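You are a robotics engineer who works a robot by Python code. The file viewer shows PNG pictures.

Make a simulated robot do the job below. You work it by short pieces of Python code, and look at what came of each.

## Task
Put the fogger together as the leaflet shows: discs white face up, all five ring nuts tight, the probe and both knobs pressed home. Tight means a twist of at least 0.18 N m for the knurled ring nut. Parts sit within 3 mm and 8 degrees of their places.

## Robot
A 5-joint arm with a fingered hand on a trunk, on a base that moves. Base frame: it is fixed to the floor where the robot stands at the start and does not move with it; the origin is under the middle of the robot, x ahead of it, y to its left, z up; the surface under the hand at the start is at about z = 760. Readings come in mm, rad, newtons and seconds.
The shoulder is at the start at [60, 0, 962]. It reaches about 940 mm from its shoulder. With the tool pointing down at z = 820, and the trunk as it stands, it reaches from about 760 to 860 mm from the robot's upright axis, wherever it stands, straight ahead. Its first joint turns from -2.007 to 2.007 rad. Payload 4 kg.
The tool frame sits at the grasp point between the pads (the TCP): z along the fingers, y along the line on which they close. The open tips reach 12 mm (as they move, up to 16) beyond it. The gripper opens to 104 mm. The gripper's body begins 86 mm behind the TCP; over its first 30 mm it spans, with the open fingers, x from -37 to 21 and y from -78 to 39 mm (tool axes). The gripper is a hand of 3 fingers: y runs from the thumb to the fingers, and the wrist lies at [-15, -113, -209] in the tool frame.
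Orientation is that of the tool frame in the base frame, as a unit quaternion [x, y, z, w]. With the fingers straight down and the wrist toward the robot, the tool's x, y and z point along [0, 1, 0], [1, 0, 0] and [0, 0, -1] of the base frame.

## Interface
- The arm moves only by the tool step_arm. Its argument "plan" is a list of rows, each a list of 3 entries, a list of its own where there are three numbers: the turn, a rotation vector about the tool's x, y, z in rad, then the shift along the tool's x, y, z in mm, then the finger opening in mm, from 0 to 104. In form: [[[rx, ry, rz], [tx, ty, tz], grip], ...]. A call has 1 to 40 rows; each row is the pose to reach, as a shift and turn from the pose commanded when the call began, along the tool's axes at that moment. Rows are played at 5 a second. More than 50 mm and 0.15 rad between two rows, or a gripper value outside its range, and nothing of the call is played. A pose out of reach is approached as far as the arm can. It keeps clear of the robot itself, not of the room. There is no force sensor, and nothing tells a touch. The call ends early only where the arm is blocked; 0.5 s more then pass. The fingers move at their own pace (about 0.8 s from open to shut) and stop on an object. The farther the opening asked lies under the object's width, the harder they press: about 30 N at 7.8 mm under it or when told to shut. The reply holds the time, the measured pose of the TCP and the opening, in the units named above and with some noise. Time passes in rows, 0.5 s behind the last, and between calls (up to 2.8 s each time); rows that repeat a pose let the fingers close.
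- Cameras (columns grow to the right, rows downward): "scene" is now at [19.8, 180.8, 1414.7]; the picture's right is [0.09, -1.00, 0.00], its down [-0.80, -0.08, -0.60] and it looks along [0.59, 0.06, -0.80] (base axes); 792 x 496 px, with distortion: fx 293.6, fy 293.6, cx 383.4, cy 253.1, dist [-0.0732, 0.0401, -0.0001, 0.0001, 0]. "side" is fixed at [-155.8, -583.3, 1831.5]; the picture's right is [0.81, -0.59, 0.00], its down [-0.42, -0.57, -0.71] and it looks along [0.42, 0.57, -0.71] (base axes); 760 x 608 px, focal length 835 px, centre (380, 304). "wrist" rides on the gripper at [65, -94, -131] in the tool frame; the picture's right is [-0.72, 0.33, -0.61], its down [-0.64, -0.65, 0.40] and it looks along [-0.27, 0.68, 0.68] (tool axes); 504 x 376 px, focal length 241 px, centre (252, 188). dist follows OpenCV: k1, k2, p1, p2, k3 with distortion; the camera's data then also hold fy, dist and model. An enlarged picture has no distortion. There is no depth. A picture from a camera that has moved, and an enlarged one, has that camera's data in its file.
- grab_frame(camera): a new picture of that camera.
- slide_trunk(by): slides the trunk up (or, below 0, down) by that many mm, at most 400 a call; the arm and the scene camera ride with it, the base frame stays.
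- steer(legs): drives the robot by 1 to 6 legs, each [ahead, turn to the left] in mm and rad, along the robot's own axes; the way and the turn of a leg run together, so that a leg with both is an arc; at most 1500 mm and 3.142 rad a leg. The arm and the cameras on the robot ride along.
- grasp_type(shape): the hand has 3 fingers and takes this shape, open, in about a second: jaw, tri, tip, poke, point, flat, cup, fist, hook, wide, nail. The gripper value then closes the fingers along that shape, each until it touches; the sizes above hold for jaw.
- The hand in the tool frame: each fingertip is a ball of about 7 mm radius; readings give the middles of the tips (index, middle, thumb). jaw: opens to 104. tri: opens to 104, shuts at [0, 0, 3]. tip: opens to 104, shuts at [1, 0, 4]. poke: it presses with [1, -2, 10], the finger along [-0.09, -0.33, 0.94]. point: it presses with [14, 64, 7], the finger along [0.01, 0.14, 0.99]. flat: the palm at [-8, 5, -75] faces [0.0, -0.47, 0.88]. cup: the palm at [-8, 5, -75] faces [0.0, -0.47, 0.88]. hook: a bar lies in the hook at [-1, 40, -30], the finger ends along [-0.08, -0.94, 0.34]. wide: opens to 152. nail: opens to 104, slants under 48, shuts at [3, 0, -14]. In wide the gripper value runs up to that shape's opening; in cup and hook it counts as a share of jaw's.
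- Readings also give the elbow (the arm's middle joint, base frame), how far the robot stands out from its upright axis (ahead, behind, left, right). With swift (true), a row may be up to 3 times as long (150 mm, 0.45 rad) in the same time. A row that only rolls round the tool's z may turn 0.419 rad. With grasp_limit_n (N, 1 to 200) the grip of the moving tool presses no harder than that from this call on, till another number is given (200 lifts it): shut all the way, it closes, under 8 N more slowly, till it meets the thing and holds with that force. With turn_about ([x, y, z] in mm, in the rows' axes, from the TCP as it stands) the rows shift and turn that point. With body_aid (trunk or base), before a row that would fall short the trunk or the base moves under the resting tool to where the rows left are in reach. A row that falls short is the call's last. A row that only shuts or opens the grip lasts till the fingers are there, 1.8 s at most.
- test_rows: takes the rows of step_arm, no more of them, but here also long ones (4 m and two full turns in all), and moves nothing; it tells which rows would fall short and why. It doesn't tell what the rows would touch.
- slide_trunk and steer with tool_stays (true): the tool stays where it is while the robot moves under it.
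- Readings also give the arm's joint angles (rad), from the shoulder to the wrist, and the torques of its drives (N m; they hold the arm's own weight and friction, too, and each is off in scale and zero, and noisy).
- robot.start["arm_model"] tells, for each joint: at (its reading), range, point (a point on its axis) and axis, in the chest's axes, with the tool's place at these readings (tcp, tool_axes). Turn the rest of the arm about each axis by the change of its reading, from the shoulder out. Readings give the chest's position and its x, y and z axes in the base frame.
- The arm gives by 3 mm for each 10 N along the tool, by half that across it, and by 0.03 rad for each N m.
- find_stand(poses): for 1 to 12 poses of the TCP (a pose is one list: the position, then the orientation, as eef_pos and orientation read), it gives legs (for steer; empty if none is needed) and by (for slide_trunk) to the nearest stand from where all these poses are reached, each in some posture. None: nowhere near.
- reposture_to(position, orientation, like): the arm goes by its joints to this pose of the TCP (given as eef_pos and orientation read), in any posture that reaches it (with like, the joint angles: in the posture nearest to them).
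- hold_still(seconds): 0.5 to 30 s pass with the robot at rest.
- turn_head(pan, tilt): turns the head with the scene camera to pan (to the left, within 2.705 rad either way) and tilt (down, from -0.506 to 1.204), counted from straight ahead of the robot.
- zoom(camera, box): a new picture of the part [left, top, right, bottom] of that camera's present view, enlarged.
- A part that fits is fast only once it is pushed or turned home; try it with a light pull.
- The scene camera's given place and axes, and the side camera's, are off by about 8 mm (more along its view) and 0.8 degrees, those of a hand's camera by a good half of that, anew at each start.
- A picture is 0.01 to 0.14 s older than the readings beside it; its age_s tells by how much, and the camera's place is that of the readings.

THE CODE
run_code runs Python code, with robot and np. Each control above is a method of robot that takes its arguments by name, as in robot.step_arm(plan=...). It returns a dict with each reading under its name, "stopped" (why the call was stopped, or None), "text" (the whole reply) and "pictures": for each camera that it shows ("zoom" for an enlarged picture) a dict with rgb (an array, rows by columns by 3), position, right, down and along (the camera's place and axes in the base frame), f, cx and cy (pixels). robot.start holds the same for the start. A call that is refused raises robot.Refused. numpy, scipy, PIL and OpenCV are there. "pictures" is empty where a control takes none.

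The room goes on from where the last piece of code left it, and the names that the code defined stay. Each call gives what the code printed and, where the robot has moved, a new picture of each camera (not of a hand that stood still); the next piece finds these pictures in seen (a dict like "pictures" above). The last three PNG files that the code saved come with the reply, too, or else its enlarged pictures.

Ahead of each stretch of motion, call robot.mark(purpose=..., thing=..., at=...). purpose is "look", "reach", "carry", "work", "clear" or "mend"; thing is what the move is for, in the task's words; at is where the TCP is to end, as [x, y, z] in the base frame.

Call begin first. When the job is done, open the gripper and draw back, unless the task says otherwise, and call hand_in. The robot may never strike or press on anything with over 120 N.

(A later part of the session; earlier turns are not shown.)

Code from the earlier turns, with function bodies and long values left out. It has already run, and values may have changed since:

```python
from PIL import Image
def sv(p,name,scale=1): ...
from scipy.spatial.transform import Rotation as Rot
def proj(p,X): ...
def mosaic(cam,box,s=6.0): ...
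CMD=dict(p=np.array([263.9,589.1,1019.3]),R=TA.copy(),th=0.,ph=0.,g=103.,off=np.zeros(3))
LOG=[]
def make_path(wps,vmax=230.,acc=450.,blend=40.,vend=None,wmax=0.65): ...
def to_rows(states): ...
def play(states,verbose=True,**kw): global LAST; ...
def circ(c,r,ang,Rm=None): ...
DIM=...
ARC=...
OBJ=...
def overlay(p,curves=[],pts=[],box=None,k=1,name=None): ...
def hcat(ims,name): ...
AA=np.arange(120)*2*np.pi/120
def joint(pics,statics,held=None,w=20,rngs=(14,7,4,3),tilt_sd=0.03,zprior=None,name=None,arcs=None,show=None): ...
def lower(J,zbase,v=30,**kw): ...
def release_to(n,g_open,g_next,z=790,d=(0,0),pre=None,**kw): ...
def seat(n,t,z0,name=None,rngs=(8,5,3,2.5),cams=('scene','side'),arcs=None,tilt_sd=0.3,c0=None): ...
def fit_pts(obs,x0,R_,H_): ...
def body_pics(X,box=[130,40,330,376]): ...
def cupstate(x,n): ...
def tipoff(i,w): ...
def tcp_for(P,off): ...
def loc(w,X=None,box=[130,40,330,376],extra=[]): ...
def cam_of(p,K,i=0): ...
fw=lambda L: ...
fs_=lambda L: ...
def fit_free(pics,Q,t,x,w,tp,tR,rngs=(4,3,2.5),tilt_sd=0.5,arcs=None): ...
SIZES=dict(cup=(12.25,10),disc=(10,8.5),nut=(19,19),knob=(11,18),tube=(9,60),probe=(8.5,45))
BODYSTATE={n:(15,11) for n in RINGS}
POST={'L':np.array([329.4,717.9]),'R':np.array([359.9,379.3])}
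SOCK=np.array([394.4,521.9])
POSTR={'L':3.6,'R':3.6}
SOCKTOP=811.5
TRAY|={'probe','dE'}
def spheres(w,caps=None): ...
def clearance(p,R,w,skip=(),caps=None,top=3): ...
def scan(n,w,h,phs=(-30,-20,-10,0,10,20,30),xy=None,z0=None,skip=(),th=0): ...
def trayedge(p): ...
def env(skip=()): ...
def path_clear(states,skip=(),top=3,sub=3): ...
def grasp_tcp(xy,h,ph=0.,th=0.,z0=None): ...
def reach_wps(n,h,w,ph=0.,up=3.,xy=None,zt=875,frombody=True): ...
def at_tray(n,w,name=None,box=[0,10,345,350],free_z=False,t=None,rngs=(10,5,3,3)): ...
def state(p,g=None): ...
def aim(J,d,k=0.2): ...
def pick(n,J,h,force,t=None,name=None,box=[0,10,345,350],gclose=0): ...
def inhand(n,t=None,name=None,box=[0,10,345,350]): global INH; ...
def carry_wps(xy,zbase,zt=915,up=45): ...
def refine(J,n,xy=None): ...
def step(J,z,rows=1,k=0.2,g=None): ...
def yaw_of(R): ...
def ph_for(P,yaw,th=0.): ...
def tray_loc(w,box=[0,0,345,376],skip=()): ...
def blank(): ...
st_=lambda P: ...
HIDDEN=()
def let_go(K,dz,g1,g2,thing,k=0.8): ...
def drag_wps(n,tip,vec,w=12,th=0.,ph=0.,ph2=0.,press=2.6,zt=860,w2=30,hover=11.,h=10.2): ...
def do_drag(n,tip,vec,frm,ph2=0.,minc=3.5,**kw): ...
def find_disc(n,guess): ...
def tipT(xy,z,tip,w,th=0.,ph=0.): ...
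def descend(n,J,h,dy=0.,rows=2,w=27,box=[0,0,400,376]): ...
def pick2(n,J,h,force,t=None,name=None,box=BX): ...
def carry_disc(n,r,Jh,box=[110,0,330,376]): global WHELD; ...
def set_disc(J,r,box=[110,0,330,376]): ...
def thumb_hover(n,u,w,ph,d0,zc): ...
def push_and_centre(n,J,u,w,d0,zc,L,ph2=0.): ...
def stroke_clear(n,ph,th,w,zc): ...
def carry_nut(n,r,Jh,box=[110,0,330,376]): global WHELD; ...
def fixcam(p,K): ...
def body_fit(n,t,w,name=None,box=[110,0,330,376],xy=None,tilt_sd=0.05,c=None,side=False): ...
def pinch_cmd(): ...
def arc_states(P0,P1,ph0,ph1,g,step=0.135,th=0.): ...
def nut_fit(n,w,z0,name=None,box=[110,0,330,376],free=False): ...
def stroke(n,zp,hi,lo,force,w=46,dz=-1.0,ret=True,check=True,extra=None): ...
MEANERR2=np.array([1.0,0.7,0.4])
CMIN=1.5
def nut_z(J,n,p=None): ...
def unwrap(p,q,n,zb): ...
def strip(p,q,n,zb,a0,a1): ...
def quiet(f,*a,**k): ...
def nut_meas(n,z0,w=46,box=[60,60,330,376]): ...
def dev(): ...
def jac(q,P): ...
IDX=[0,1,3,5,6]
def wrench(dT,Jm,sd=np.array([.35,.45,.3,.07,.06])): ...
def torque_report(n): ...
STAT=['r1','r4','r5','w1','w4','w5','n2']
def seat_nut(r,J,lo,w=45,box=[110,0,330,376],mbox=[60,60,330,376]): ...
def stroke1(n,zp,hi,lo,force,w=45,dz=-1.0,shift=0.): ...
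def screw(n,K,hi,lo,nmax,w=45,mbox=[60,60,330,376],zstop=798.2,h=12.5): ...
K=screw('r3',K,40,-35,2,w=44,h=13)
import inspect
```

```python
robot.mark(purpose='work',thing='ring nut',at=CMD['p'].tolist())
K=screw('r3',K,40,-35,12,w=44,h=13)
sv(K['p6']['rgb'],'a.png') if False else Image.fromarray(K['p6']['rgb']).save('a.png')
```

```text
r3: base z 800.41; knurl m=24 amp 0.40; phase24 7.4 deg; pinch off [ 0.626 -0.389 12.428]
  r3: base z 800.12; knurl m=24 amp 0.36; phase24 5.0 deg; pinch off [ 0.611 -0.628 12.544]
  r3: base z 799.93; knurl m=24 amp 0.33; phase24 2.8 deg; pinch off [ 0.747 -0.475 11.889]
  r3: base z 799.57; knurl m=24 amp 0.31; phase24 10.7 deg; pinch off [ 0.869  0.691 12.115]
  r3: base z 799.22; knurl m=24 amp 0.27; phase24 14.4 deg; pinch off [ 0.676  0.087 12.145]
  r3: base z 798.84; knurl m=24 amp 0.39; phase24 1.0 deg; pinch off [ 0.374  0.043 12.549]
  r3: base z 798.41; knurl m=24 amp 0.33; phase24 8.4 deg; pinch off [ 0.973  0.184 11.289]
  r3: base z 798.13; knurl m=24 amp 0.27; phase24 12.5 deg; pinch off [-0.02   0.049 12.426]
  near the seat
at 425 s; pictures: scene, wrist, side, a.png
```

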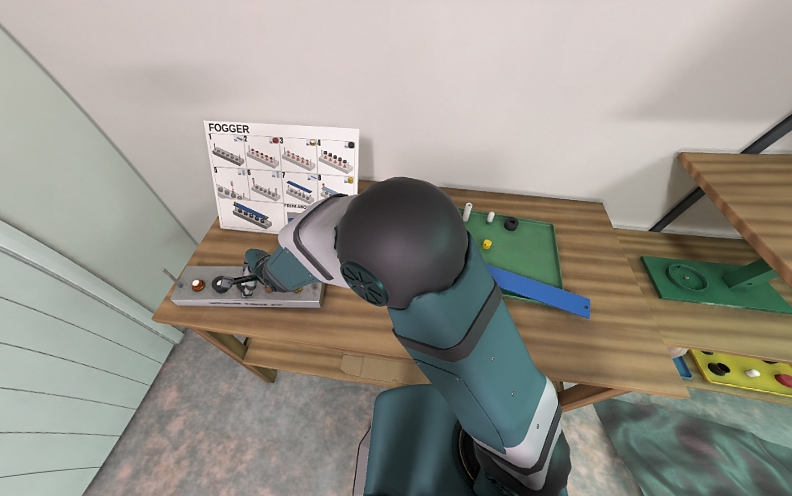

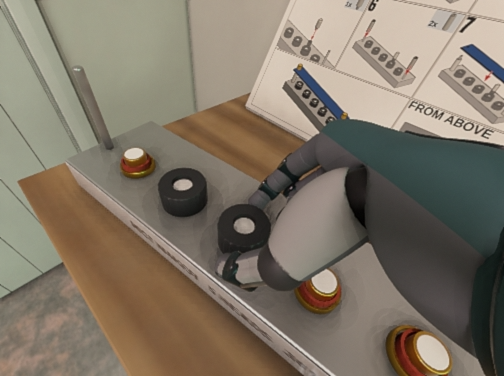

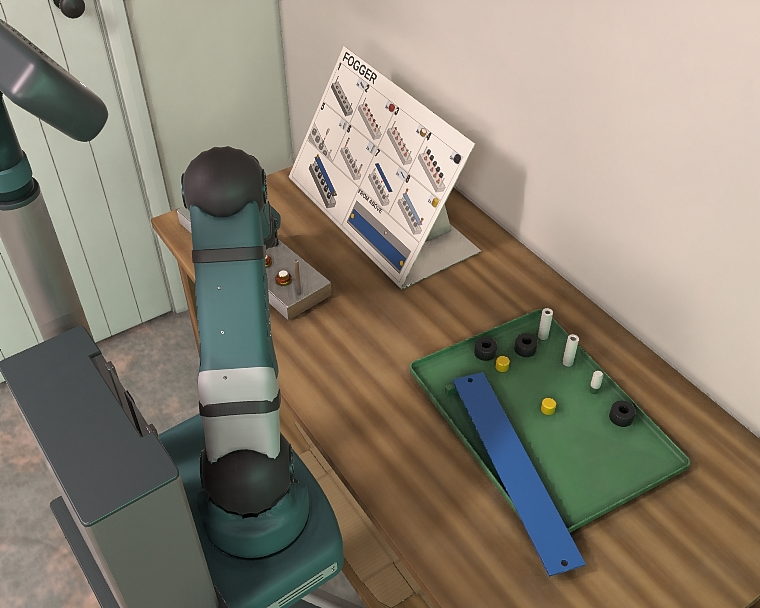

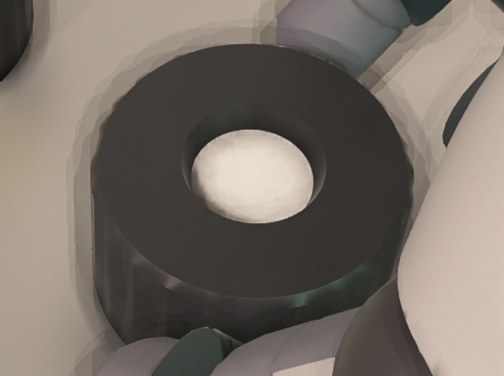

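```python
stroke('r3',K['z']+12,40,-35,19,w=44,extra=dev); torque_report('r3'); K=nut_meas('r3',K['z'])
Image.fromarray(K['p6']['rgb']).save('a.png')
```

```text
n=17 t=433.0 cmd=[344.752 545.962 811.56 ] err=[-0.052  0.438  0.34 ] rot=[ 0.    -0.002 -0.   ] w=30.7 tips=[0.1, 21.7, 3.6],[-1.0, -22.9, 2.7] tq=[1.88, -14.25, 2.75, -5.37, 0.12, -0.38, 0.19] chest=961.8
   world rot dev [-0.002 -0.005  0.001] pos [0.779 0.893 0.95 ] tips [0.1, 21.7, 3.6] [-1.0, -22.9, 2.7]
  stroke: gripped at 33.8 t 434.1
  twist from drives 0.21+-0.13 N m; wrist gave 0.0001 rad (after release -0.0010) -> 0.04 N m; force [-0.872  1.538  2.189]
  r3: base z 797.94; knurl m=24 amp 0.31; phase24 4.8 deg; pinch off [ 0.489 -0.261 10.641]
at 434 s; pictures: scene, wrist, side, a.png
```

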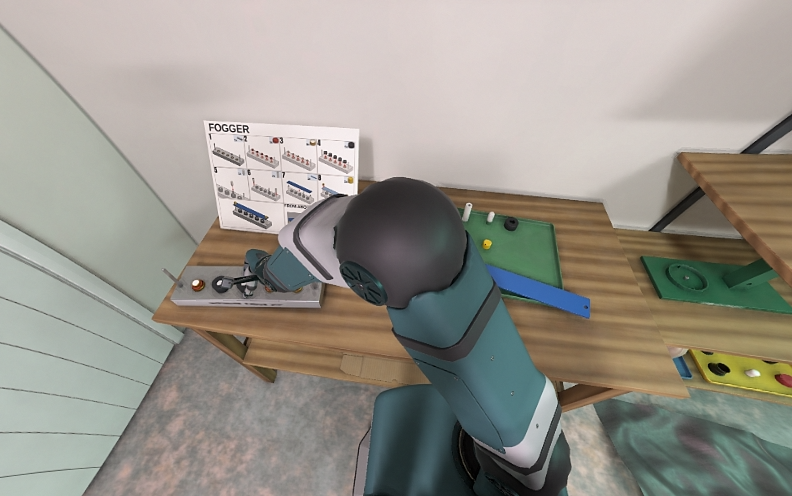

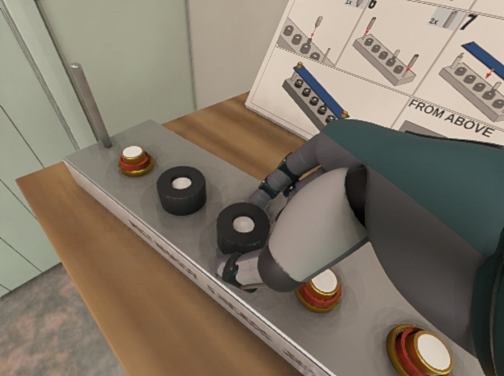

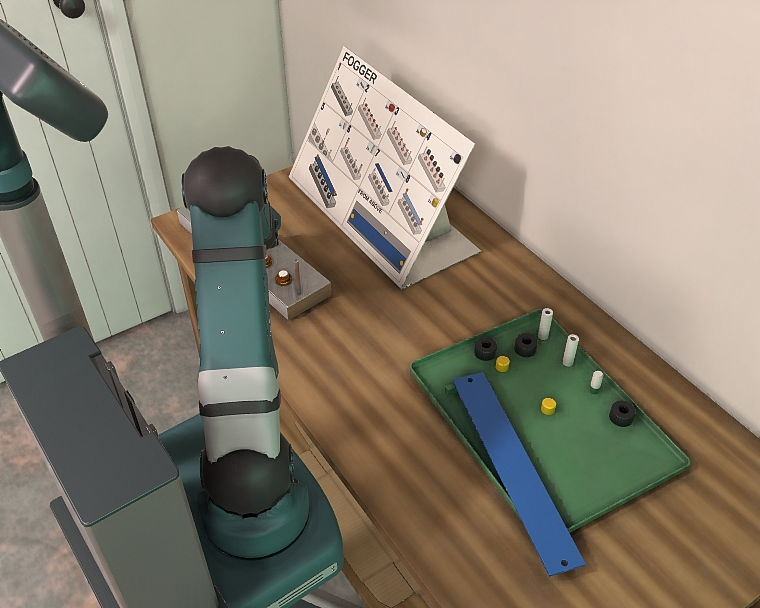

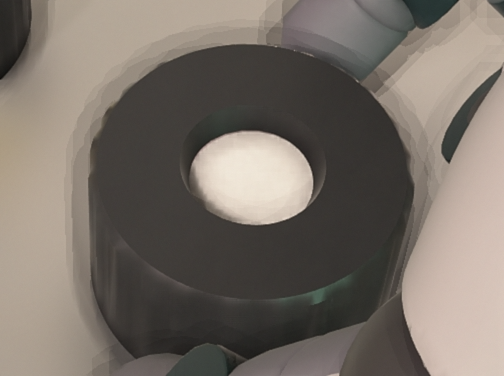

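```python
yw=lambda x: Rot.from_matrix(Rot.from_quat(x['orientation']).as_matrix()@x['cR'].T).as_rotvec()
for l in LOG[-40:]:
    print(l['time_s'],l['width'],np.round(l['cp'],1),np.round(yw(l),4),l['joint torques'],l['fingertips'][0],l['fingertips'][2], np.round(l['joint angles'],2))
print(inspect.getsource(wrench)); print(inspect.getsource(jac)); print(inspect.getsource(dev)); print(IDX, MEANERR2, CMIN)
blank()
```

```text
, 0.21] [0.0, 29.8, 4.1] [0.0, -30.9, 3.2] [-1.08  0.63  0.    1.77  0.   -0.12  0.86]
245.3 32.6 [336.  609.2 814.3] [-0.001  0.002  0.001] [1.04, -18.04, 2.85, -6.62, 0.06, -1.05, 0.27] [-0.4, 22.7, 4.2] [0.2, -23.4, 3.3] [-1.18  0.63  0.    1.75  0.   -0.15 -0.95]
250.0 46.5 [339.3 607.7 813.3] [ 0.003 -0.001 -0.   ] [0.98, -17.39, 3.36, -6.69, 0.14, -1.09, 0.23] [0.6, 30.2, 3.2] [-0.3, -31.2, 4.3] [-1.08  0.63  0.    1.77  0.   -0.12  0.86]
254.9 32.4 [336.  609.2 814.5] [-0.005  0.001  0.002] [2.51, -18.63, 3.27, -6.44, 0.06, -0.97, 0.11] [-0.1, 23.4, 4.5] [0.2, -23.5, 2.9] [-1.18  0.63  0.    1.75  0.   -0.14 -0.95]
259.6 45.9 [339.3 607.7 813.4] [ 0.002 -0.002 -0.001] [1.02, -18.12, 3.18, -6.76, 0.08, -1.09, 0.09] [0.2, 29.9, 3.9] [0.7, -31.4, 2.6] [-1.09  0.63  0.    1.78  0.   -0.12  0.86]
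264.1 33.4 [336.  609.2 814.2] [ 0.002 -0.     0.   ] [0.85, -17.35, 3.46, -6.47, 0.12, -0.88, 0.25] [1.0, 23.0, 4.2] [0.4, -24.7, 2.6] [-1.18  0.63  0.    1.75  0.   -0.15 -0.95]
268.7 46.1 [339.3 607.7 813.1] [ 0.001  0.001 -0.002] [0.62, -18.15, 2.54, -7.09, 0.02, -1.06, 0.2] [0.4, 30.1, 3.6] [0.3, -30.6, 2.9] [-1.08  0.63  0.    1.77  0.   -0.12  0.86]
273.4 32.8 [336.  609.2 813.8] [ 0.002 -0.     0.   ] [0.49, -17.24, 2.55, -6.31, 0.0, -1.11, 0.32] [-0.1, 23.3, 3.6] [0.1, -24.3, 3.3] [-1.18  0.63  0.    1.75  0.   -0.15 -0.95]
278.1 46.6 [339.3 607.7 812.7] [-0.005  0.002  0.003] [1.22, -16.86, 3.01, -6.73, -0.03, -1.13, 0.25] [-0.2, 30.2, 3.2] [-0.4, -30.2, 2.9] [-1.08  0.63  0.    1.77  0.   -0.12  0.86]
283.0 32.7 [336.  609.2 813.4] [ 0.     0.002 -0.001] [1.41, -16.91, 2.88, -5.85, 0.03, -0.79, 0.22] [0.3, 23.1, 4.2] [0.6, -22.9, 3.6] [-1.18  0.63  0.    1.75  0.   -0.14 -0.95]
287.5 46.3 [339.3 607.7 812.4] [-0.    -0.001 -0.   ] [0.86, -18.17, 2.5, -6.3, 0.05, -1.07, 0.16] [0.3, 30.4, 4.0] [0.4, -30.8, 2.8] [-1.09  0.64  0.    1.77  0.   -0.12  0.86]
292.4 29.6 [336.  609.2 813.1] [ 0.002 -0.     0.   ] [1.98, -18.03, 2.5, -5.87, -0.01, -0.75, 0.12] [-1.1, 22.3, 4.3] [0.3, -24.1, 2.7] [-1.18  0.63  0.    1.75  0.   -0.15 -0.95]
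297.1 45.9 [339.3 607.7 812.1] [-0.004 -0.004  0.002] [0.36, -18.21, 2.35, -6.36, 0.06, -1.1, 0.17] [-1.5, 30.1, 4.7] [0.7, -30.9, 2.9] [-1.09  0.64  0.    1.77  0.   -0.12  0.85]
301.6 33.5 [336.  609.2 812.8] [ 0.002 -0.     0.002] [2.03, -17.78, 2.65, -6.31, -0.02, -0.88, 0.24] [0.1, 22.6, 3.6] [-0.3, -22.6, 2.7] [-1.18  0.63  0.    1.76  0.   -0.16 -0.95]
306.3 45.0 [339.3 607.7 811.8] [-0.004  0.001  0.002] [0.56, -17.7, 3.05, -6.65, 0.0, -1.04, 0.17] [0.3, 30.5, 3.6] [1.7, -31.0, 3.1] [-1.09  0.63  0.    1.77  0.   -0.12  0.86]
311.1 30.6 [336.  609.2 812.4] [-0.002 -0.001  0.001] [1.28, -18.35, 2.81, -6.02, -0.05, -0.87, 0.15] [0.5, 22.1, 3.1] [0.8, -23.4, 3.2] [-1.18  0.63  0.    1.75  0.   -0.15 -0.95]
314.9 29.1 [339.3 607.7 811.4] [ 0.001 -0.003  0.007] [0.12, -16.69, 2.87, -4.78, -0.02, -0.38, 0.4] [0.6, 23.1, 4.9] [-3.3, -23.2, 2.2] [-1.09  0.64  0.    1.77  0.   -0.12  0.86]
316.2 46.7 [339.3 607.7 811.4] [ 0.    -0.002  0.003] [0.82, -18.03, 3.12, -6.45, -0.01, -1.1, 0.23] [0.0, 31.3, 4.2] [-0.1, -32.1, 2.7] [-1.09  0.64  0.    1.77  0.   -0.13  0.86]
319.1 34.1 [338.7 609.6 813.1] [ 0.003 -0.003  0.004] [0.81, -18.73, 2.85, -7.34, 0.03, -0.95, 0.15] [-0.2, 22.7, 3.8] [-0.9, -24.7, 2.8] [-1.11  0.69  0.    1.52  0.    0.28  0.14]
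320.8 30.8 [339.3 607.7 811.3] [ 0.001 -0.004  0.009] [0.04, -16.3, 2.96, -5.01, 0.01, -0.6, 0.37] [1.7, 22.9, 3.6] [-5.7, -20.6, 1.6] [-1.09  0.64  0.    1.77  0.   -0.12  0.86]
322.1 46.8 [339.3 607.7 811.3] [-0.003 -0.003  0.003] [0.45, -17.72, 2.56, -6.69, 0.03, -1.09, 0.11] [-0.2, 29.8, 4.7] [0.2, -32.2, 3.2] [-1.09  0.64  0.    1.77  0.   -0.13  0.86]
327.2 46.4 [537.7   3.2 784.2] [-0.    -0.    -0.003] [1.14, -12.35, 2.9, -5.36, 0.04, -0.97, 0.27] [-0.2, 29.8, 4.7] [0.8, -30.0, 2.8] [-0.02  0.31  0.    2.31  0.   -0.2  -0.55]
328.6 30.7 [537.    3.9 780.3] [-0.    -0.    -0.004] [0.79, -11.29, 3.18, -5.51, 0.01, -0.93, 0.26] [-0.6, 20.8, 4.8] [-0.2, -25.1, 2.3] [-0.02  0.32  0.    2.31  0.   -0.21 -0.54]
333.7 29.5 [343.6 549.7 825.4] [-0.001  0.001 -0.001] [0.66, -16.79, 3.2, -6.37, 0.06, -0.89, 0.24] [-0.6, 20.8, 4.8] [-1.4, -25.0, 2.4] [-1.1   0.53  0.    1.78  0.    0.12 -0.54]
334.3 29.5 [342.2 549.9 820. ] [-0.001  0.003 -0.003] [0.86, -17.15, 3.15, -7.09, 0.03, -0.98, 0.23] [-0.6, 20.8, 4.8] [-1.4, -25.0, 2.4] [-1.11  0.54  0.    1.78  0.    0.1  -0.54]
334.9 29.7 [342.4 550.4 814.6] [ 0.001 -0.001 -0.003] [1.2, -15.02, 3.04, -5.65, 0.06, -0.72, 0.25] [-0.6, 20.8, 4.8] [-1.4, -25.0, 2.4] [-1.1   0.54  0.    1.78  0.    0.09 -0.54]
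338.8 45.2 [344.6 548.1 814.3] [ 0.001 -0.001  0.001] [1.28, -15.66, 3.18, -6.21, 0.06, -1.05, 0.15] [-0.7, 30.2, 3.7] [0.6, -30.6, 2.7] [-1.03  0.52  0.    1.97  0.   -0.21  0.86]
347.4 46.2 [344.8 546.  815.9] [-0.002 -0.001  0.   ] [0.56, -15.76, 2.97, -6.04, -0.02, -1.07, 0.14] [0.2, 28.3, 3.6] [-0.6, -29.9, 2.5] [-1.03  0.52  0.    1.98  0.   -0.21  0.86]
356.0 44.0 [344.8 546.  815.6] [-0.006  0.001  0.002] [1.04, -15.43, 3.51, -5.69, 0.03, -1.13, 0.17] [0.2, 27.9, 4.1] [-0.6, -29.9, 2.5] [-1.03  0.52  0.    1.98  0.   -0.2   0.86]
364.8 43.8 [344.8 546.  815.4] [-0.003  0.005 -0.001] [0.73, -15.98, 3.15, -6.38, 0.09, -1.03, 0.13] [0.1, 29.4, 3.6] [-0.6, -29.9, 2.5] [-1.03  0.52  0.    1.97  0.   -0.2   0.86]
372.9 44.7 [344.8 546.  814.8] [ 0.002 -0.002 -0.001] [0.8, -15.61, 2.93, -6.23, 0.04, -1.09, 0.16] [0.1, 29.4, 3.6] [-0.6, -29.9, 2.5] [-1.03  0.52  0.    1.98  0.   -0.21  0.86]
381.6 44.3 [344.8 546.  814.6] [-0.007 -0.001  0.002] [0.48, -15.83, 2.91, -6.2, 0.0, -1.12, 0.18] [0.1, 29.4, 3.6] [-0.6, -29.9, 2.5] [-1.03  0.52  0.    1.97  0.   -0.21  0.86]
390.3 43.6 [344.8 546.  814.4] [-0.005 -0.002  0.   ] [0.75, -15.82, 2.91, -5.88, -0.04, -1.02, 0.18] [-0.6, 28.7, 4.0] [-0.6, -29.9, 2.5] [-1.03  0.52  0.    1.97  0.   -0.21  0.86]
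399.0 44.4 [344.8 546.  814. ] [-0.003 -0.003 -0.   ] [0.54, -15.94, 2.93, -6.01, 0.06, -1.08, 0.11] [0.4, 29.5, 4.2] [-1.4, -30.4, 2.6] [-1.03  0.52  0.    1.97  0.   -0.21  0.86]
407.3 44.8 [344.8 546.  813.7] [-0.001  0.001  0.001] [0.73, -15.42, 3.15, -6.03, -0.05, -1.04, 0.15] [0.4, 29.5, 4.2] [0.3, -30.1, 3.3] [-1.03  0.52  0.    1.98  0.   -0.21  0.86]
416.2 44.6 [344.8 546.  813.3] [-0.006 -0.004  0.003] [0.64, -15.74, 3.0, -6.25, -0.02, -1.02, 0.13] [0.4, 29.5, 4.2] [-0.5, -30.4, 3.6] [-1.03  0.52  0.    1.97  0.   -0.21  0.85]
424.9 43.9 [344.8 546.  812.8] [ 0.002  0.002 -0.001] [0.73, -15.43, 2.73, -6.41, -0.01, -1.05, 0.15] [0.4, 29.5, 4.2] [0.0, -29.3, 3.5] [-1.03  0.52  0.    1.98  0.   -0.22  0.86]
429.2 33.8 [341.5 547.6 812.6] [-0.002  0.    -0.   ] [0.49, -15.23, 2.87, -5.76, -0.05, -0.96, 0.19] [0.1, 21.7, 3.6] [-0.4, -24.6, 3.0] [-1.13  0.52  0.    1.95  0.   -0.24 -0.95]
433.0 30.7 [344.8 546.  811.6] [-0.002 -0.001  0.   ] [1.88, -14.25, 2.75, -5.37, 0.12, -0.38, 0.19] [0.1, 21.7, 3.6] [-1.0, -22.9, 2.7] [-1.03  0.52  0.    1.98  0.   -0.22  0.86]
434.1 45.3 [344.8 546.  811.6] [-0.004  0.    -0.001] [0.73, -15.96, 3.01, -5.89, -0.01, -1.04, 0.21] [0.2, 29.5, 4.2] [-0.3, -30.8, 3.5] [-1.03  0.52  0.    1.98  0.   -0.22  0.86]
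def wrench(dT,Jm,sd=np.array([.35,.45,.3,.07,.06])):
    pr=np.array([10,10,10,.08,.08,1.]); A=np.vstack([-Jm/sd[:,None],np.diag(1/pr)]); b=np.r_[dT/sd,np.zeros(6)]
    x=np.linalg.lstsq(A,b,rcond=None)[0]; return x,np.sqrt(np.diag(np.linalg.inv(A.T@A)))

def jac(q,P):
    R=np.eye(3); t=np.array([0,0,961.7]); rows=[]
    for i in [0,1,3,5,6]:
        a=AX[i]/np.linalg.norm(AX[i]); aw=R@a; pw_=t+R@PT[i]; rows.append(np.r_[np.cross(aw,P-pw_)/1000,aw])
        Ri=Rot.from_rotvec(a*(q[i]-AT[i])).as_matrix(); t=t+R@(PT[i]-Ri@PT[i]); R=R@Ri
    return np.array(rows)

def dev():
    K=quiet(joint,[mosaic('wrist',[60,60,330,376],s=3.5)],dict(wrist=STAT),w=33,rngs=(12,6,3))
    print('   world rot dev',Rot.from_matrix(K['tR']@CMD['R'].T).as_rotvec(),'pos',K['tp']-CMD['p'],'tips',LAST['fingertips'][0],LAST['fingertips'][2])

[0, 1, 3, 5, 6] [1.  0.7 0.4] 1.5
at 434 s; pictures: a.png
```

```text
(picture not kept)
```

```python
stroke('r3',K['z']+12.5,20,-35,19,w=44,dz=-0.3,extra=dev); torque_report('r3'); K=nut_meas('r3',K['z'])
Image.fromarray(K['p6']['rgb']).save('a.png')
```

```text
n=13 t=441.5 cmd=[344.752 545.962 812.573] err=[-3.852  3.138 -0.673] rot=[ 0.002 -0.001 -0.012] w=30.3 tips=[2.4, 23.4, 3.8],[3.4, -22.5, 1.9] tq=[2.31, -15.69, 2.99, -3.9, 0.07, -0.1, 0.45] chest=961.7
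   world rot dev [ 0.    -0.007  0.012] pos [-1.569  4.317 -0.02 ] tips [2.4, 23.4, 3.8] [3.4, -22.5, 1.9]
  stroke: gripped at 31.3 t 442.8
  twist from drives 0.66+-0.13 N m; wrist gave 0.0107 rad (after release -0.0009) -> 0.39 N m; force [ 2.041  7.087 -1.639]
  r3: base z 797.99; knurl m=24 amp 0.40; phase24 0.6 deg; pinch off [ 1.109 -0.216 12.274]
at 443 s; pictures: scene, wrist, side, a.png
```

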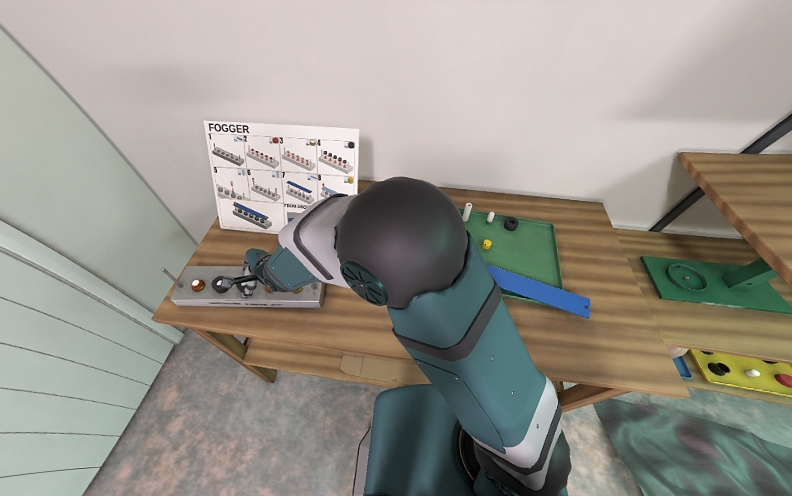

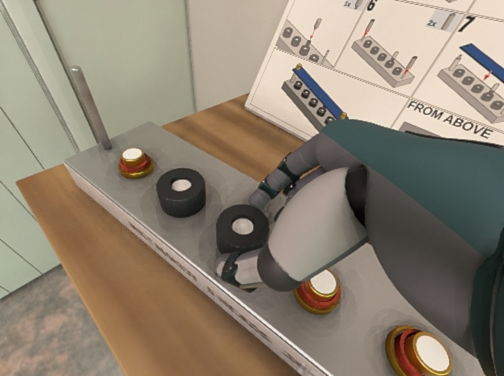

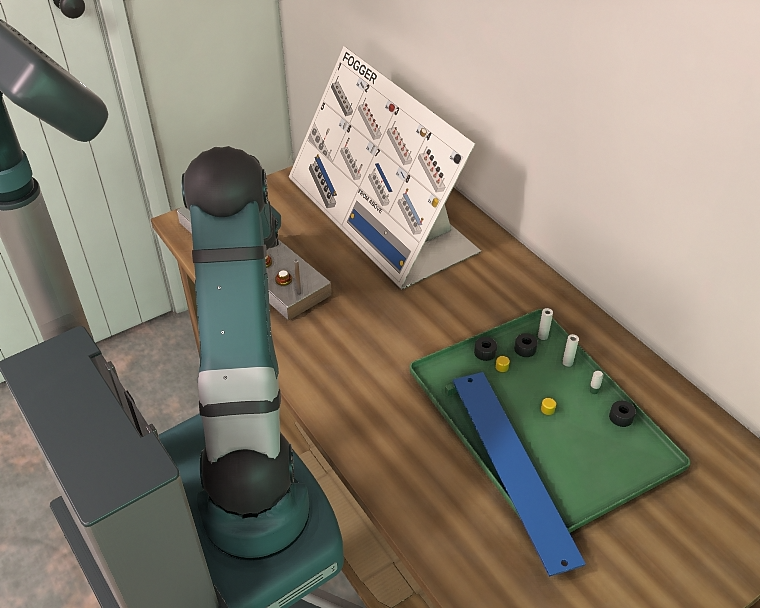

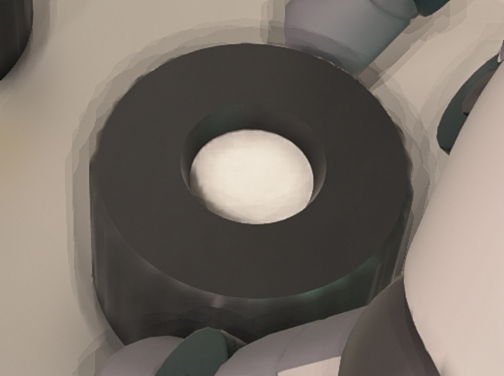

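```python
OBJ['n3']=dict(t='nut',xy=OBJ['r3']['xy'].copy(),z=797.92); BODYSTATE['r3']=(19,21)
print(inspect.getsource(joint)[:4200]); print(ARC); print(SIZES)
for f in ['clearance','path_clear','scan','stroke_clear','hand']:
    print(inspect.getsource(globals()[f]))
blank()
```

```text
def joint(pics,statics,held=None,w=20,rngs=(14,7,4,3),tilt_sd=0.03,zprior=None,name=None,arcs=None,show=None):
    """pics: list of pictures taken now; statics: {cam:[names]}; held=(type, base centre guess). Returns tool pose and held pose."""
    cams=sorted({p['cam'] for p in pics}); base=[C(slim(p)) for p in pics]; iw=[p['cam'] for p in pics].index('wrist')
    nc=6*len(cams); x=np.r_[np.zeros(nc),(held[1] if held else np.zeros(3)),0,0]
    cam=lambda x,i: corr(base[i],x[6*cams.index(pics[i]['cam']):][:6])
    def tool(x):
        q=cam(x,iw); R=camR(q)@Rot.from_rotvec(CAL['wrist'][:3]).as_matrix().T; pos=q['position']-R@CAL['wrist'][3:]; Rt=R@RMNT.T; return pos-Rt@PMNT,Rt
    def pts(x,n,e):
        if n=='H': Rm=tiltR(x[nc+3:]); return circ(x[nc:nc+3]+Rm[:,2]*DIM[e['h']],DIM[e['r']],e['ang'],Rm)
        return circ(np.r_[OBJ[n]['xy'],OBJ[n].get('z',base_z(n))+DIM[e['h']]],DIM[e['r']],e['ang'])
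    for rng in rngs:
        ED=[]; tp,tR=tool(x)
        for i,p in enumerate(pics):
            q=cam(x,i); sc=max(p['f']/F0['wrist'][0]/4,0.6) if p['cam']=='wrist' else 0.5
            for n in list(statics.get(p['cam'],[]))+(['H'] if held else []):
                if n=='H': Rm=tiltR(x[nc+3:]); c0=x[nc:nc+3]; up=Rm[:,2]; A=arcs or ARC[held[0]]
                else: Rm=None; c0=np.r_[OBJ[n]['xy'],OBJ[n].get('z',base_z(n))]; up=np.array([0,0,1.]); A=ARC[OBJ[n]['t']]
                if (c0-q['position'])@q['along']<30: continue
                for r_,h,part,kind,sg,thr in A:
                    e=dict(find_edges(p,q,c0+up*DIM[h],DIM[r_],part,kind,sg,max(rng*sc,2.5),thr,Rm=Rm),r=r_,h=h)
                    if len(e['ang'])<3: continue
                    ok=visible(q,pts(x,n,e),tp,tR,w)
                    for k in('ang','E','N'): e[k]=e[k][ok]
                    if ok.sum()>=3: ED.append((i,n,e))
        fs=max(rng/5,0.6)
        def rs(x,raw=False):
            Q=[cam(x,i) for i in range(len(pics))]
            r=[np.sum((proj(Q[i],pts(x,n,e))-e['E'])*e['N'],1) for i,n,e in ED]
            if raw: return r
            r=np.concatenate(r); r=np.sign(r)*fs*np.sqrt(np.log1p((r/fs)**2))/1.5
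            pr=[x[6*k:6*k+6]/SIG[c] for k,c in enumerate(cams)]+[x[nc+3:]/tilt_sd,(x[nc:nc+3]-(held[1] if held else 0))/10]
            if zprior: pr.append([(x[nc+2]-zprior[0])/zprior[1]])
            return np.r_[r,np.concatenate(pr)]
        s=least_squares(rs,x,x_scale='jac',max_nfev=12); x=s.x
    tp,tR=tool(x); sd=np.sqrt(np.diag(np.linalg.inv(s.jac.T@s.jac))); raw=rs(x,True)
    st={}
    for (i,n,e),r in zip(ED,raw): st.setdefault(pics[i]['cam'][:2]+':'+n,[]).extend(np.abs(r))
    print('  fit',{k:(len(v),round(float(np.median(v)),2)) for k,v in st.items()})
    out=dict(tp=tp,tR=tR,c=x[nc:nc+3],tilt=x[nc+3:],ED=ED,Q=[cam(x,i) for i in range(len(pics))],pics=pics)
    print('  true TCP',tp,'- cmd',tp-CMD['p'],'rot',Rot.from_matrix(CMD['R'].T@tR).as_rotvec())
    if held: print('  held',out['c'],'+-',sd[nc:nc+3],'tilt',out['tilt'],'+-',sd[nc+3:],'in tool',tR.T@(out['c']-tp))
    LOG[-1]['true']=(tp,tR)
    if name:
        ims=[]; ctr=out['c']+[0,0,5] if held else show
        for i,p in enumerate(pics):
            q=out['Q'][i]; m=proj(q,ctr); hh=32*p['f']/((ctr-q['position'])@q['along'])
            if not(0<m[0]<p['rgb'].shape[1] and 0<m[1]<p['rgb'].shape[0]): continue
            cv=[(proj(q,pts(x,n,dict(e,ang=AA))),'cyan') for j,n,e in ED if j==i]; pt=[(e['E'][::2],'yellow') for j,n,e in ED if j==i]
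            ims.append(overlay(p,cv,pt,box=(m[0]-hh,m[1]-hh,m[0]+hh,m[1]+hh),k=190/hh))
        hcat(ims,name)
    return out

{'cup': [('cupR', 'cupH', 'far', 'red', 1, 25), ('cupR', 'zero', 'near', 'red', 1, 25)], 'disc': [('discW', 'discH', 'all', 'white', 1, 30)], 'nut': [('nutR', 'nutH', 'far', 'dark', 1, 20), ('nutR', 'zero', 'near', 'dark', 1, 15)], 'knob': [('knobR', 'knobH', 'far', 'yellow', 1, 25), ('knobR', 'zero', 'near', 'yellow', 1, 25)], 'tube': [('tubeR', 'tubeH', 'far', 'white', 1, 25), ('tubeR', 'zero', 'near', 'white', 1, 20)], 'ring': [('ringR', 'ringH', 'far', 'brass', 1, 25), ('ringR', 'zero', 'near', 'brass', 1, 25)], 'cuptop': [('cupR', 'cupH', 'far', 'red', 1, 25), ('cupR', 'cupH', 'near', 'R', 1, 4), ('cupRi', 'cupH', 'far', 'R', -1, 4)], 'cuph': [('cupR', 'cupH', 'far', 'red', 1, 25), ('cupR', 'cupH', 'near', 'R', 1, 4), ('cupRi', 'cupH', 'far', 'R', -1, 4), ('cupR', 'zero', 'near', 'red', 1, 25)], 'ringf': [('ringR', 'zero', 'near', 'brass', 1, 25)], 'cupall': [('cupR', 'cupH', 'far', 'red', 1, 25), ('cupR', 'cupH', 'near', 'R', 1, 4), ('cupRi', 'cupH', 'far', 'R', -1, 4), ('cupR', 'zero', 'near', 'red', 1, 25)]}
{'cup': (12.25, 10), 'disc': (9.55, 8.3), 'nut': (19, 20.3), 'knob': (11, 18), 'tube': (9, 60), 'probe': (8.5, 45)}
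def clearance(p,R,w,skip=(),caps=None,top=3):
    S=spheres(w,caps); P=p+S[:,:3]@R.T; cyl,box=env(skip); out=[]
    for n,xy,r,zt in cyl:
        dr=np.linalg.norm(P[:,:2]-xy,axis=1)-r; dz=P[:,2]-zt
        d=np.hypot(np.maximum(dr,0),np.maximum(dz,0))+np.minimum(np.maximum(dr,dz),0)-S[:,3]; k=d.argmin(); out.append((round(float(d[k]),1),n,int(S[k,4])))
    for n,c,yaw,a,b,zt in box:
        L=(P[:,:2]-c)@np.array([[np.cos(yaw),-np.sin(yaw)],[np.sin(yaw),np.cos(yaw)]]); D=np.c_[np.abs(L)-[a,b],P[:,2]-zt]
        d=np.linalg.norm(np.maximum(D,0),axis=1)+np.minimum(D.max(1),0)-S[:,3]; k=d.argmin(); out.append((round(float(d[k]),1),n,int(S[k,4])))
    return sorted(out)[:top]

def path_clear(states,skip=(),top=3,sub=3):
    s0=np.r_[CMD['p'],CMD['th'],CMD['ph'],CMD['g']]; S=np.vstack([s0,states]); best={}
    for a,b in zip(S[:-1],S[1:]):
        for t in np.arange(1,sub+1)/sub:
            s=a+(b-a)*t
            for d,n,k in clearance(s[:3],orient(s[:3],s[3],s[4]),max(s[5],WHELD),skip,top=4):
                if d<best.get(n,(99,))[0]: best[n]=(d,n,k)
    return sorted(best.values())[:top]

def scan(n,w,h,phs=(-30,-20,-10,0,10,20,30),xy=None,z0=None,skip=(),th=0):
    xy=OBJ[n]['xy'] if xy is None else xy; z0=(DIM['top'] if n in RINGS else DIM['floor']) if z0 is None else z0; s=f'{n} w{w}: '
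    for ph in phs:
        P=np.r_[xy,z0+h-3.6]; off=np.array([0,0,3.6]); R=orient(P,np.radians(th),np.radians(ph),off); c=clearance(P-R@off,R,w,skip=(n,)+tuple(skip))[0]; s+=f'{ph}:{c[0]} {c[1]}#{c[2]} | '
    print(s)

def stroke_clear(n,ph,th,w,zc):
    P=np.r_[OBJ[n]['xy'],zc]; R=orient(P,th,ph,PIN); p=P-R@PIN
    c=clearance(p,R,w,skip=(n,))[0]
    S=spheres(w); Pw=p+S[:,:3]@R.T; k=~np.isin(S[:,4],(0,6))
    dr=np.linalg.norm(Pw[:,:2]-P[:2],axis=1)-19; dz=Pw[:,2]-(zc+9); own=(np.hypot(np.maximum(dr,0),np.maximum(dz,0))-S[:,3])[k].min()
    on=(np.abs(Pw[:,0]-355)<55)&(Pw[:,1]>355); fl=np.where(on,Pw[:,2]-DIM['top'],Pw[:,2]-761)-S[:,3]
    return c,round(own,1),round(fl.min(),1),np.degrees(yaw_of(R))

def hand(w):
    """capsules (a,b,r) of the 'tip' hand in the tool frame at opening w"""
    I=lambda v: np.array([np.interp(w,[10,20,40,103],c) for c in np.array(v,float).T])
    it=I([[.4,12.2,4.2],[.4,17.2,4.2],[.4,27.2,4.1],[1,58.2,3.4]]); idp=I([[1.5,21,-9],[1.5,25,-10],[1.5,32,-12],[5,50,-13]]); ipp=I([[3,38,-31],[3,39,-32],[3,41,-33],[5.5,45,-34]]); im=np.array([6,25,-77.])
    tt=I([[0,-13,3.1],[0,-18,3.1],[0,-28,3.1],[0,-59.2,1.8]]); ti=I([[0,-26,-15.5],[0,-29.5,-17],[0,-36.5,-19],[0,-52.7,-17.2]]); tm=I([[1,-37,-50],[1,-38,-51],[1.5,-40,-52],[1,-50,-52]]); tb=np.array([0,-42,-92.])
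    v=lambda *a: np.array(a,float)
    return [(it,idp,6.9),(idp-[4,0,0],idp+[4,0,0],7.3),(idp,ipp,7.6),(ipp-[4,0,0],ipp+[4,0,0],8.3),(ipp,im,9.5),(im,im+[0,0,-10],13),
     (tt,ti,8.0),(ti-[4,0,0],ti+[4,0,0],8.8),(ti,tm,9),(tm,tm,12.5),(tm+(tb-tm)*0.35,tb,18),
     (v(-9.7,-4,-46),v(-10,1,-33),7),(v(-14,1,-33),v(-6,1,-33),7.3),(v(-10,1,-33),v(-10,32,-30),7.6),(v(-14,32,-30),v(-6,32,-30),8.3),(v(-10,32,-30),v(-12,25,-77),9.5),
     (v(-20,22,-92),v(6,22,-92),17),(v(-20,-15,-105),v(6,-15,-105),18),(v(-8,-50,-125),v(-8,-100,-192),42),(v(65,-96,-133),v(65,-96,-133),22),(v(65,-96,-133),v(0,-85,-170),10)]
at 443 s; pictures: a.png
```

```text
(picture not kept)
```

```python
scan('nA',47,16,phs=(-20,-15,-10,-5,0,5,10))
scan('nA',45,17,phs=(-20,-15,-10,-5,0,5,10))
for ph in (-35,-30,-25,-20,-10,0,10,20,25,30,35): print(ph,stroke_clear('r5',np.radians(ph),0,44,811), stroke_clear('r5',np.radians(ph),0,44,814.5)[0])
st=make_path(reach_wps('nA',16,46,np.radians(-7),up=4)); print(len(st),path_clear(st,skip=('nA','r3')))
print(robot.test_rows(plan=to_rows(st)[0])['text'][:300])
blank()
```

```text
nA w47: -20:10.3 nB#1 | -15:11.3 nB#1 | -10:13.6 nB#1 | -5:17.1 nB#1 | 0:13.8 rimL#0 | 5:10.1 rimL#0 | 10:6.7 rimL#0 | 
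nA w45: -20:11.1 nB#1 | -15:12.1 nB#1 | -10:14.3 nB#1 | -5:17.6 nB#1 | 0:14.3 rimL#0 | 5:10.7 rimL#0 | 10:7.4 rimL#0 | 
-35 ((-1.1, 'R', 11), np.float64(8.4), np.float64(6.1), np.float64(13.646903027168296)) (-1.1, 'R', 11)
-30 ((2.5, 'R', 11), np.float64(8.4), np.float64(6.1), np.float64(17.51660720612765)) (2.5, 'R', 11)
-25 ((6.5, 'R', 11), np.float64(8.4), np.float64(6.2), np.float64(22.013381350124803)) (6.5, 'R', 11)
-20 ((8.9, 'R', 10), np.float64(8.3), np.float64(6.2), np.float64(27.17280124293254)) (9.7, 'R', 10)
-10 ((9.5, 'R', 10), np.float64(8.3), np.float64(6.3), np.float64(39.41935171522938)) (10.4, 'R', 10)
0 ((11.1, 'R', 10), np.float64(8.3), np.float64(6.3), np.float64(53.501322455244974)) (12.0, 'R', 10)
10 ((9.0, 'R', 7), np.float64(8.3), np.float64(6.3), np.float64(67.71906546061557)) (9.0, 'R', 7)
20 ((4.8, 'R', 7), np.float64(8.4), np.float64(6.3), np.float64(80.31598231592707)) (4.8, 'R', 7)
25 ((3.2, 'R', 7), np.float64(8.4), np.float64(6.3), np.float64(85.69540899139493)) (3.2, 'R', 7)
30 ((2.0, 'R', 7), np.float64(8.5), np.float64(6.3), np.float64(90.42474700091161)) (2.0, 'R', 7)
35 ((0.9, 'R', 7), np.float64(8.6), np.float64(6.3), np.float64(94.53045773061505)) (0.9, 'R', 7)
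20 [(12.8, 'sock', 14), (16.6, 'nB', 1), (20.4, 'rimL', 0)]
every row is in reach
fingertips at the last pose, as now bent (base frame): [[586.0, 95.0, 780.0], [552.0, 80.0, 830.0], [526.0, 97.0, 781.0]]
at 443 s; pictures: scene, wrist, side, a.png
```

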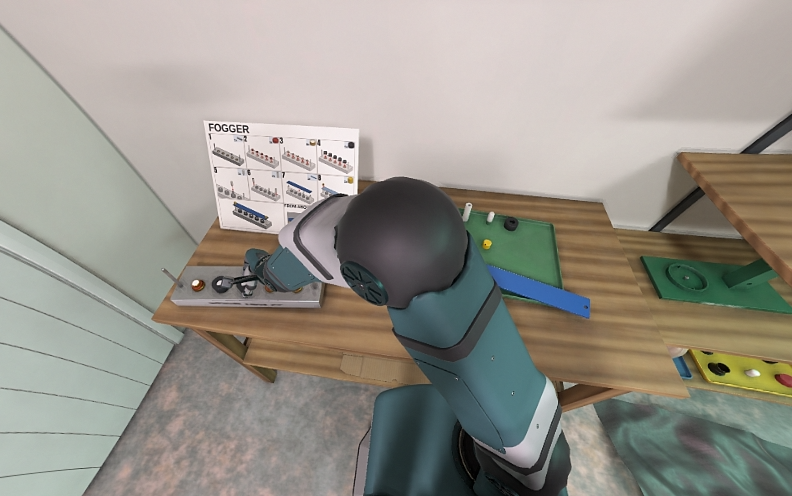

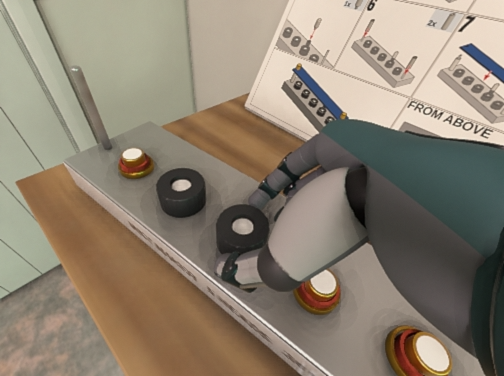

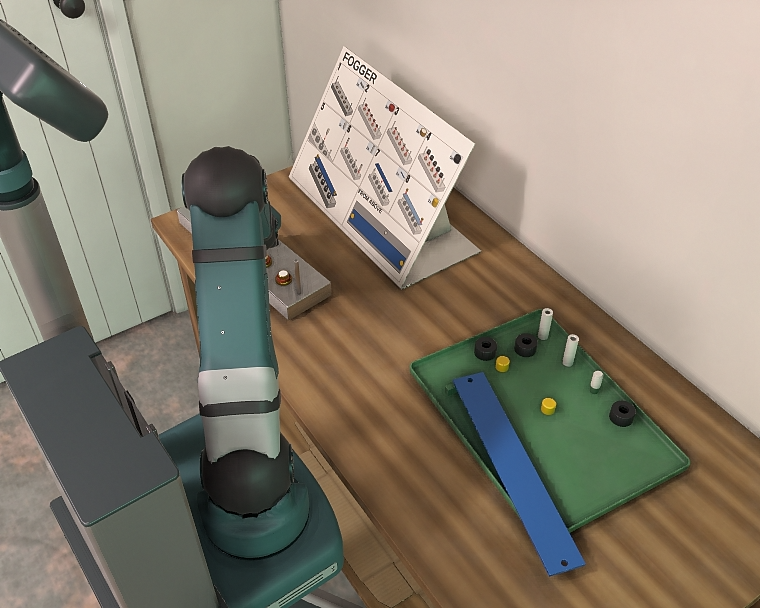

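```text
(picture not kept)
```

```python
robot.mark(purpose='reach',thing='ring nut',at=[555.7,96.1,780])
play(st); J=at_tray('nA',46,'a.png')
```

```text
n=20 t=447.3 cmd=[555.481  94.859 783.841] err=[ 0.719 -0.259  0.859] rot=[-0.004  0.004  0.004] w=45.7 tips=[-0.1, 29.8, 3.8],[0.1, -30.2, 3.3] tq=[0.64, -14.04, 2.89, -5.21, 0.0, -0.86, 0.18] chest=961.7
  fit {'wr:nB': (7, 0.21), 'wr:H': (33, 0.19), 'si:H': (32, 0.28), 'sc:H': (26, 0.22)}
  true TCP [557.098  95.857 784.318] - cmd [1.617 0.998 0.477] rot [-0.003  0.003  0.002]
  held [555.405  96.117 764.359] +- [0.236 0.181 0.183] tilt [ 0. -0.] +- [0.003 0.003] in tool [-2.26  -1.747 19.827]
at 447 s; pictures: scene, wrist, side, a.png
```

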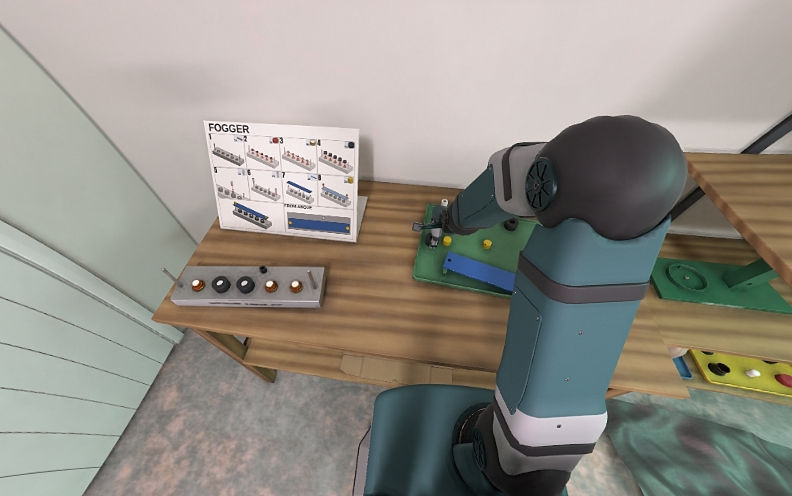

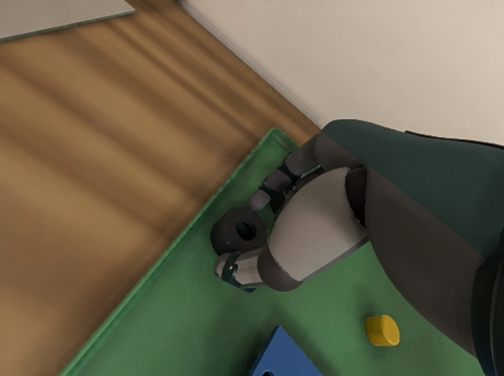

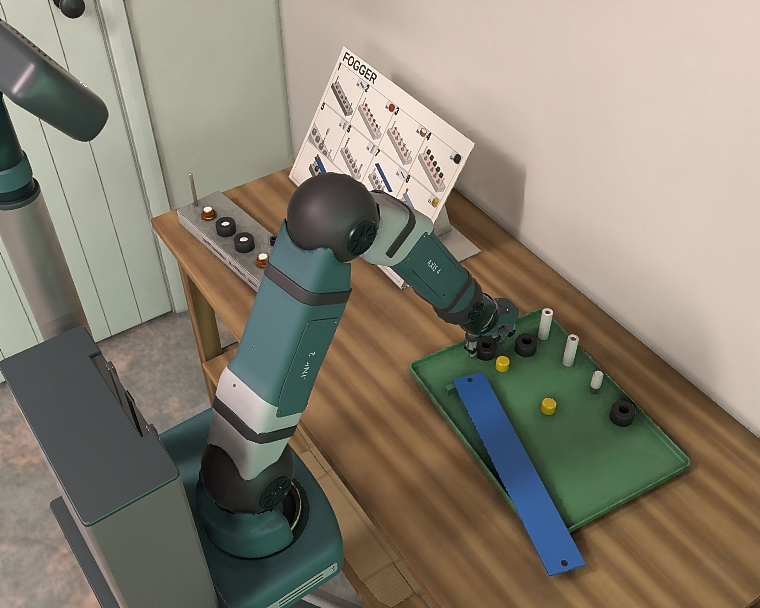

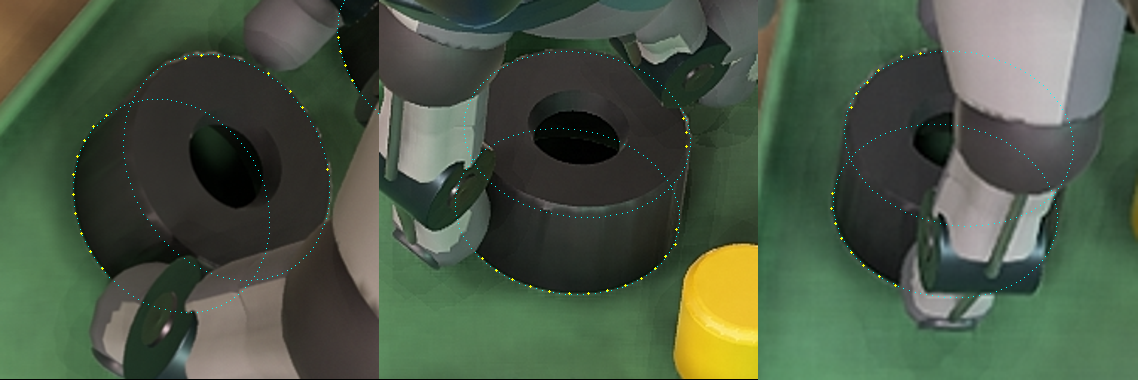

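```python
PB1=mosaic('scene',[150,240,340,320],s=6); Image.fromarray(PB1['rgb']).save('a.png')
PL=mosaic('scene',[205,160,365,240],s=6); Image.fromarray(PL['rgb']).resize((1440,720),Image.LANCZOS).save('b.png')
print(POST,POSTR,SOCK,SOCKTOP)
```

```text
{'L': array([329.4, 717.9]), 'R': array([359.9, 379.3])} {'L': 3.6, 'R': 3.6} [394.4 521.9] 811.5
at 447 s; pictures: a.png, b.png
```

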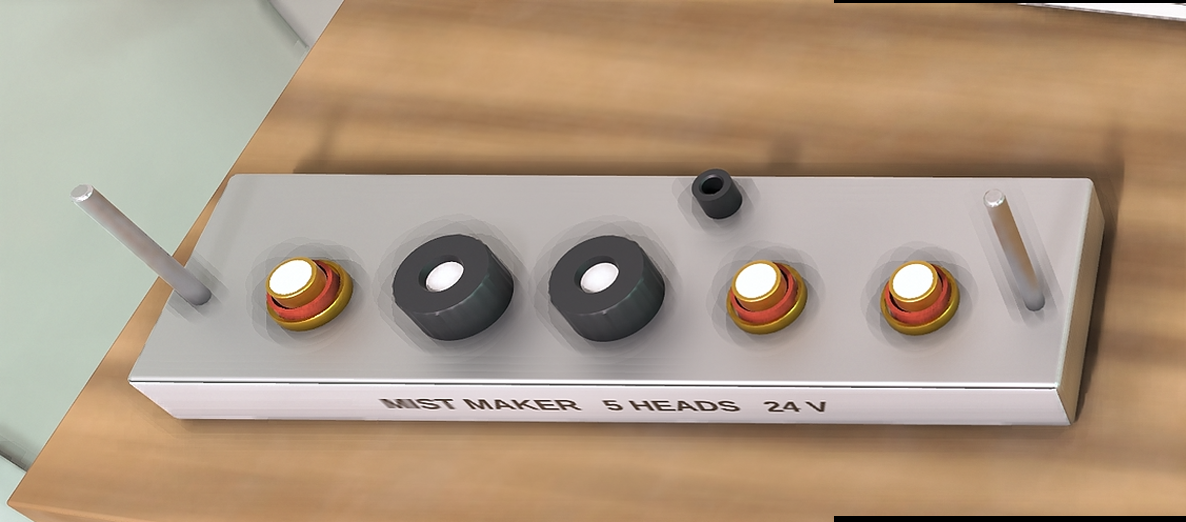

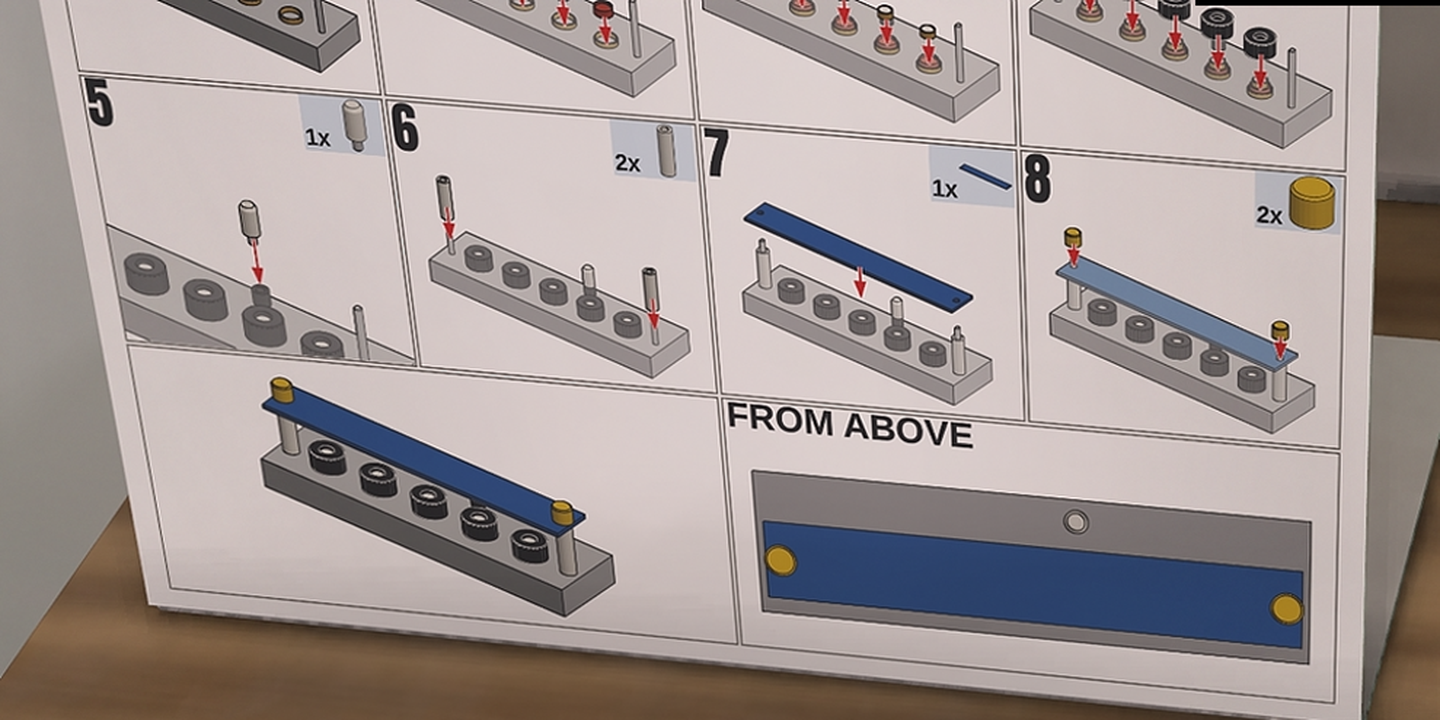

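```python
pw=mosaic('wrist',[0,10,345,350],s=3)
Jb=joint([pw,PB1],dict(wrist=['nA'],scene=['r1','r4','r5','w1','w4','w5','n2','n3']),w=46,rngs=(14,7,4,3))
QB1=Jb['Q'][1]
def post_ov(p,q,k,xy=None,r=3.5,zt=874.3,kk=8):
    xy=POST[k] if xy is None else xy; out=[]
    for z in (zt,797.3):
        m=proj(q,np.r_[xy,z]); hh=11*p['f']/((np.r_[xy,z]-q['position'])@q['along'])
        out.append(overlay(p,[(proj(q,circ(np.r_[xy,z],r,AA)),'red')],box=(m[0]-hh,m[1]-hh,m[0]+hh,m[1]+hh),k=150/hh))
    return out
ims=post_ov(PB1,QB1,'L')+post_ov(PB1,QB1,'R')
m=proj(QB1,np.r_[SOCK,805]); ims.append(overlay(PB1,[(proj(QB1,circ(np.r_[SOCK,z],r,AA)),'red') for z,r in((811.2,8),(797.3,8),(811.2,4))],box=(m[0]-38,m[1]-38,m[0]+38,m[1]+38),k=150/38))
hcat(ims,'a.png')
```

```text
fit {'wr:nA': (34, 0.24), 'sc:r1': (35, 0.13), 'sc:r4': (35, 0.12), 'sc:r5': (34, 0.15), 'sc:w1': (72, 0.2), 'sc:w4': (72, 0.14), 'sc:w5': (72, 0.17), 'sc:n2': (72, 0.56), 'sc:n3': (72, 0.6)}
  true TCP [557.131  95.943 784.859] - cmd [1.65  1.084 1.018] rot [-0.004  0.003  0.002]
at 447 s; pictures: a.png
```

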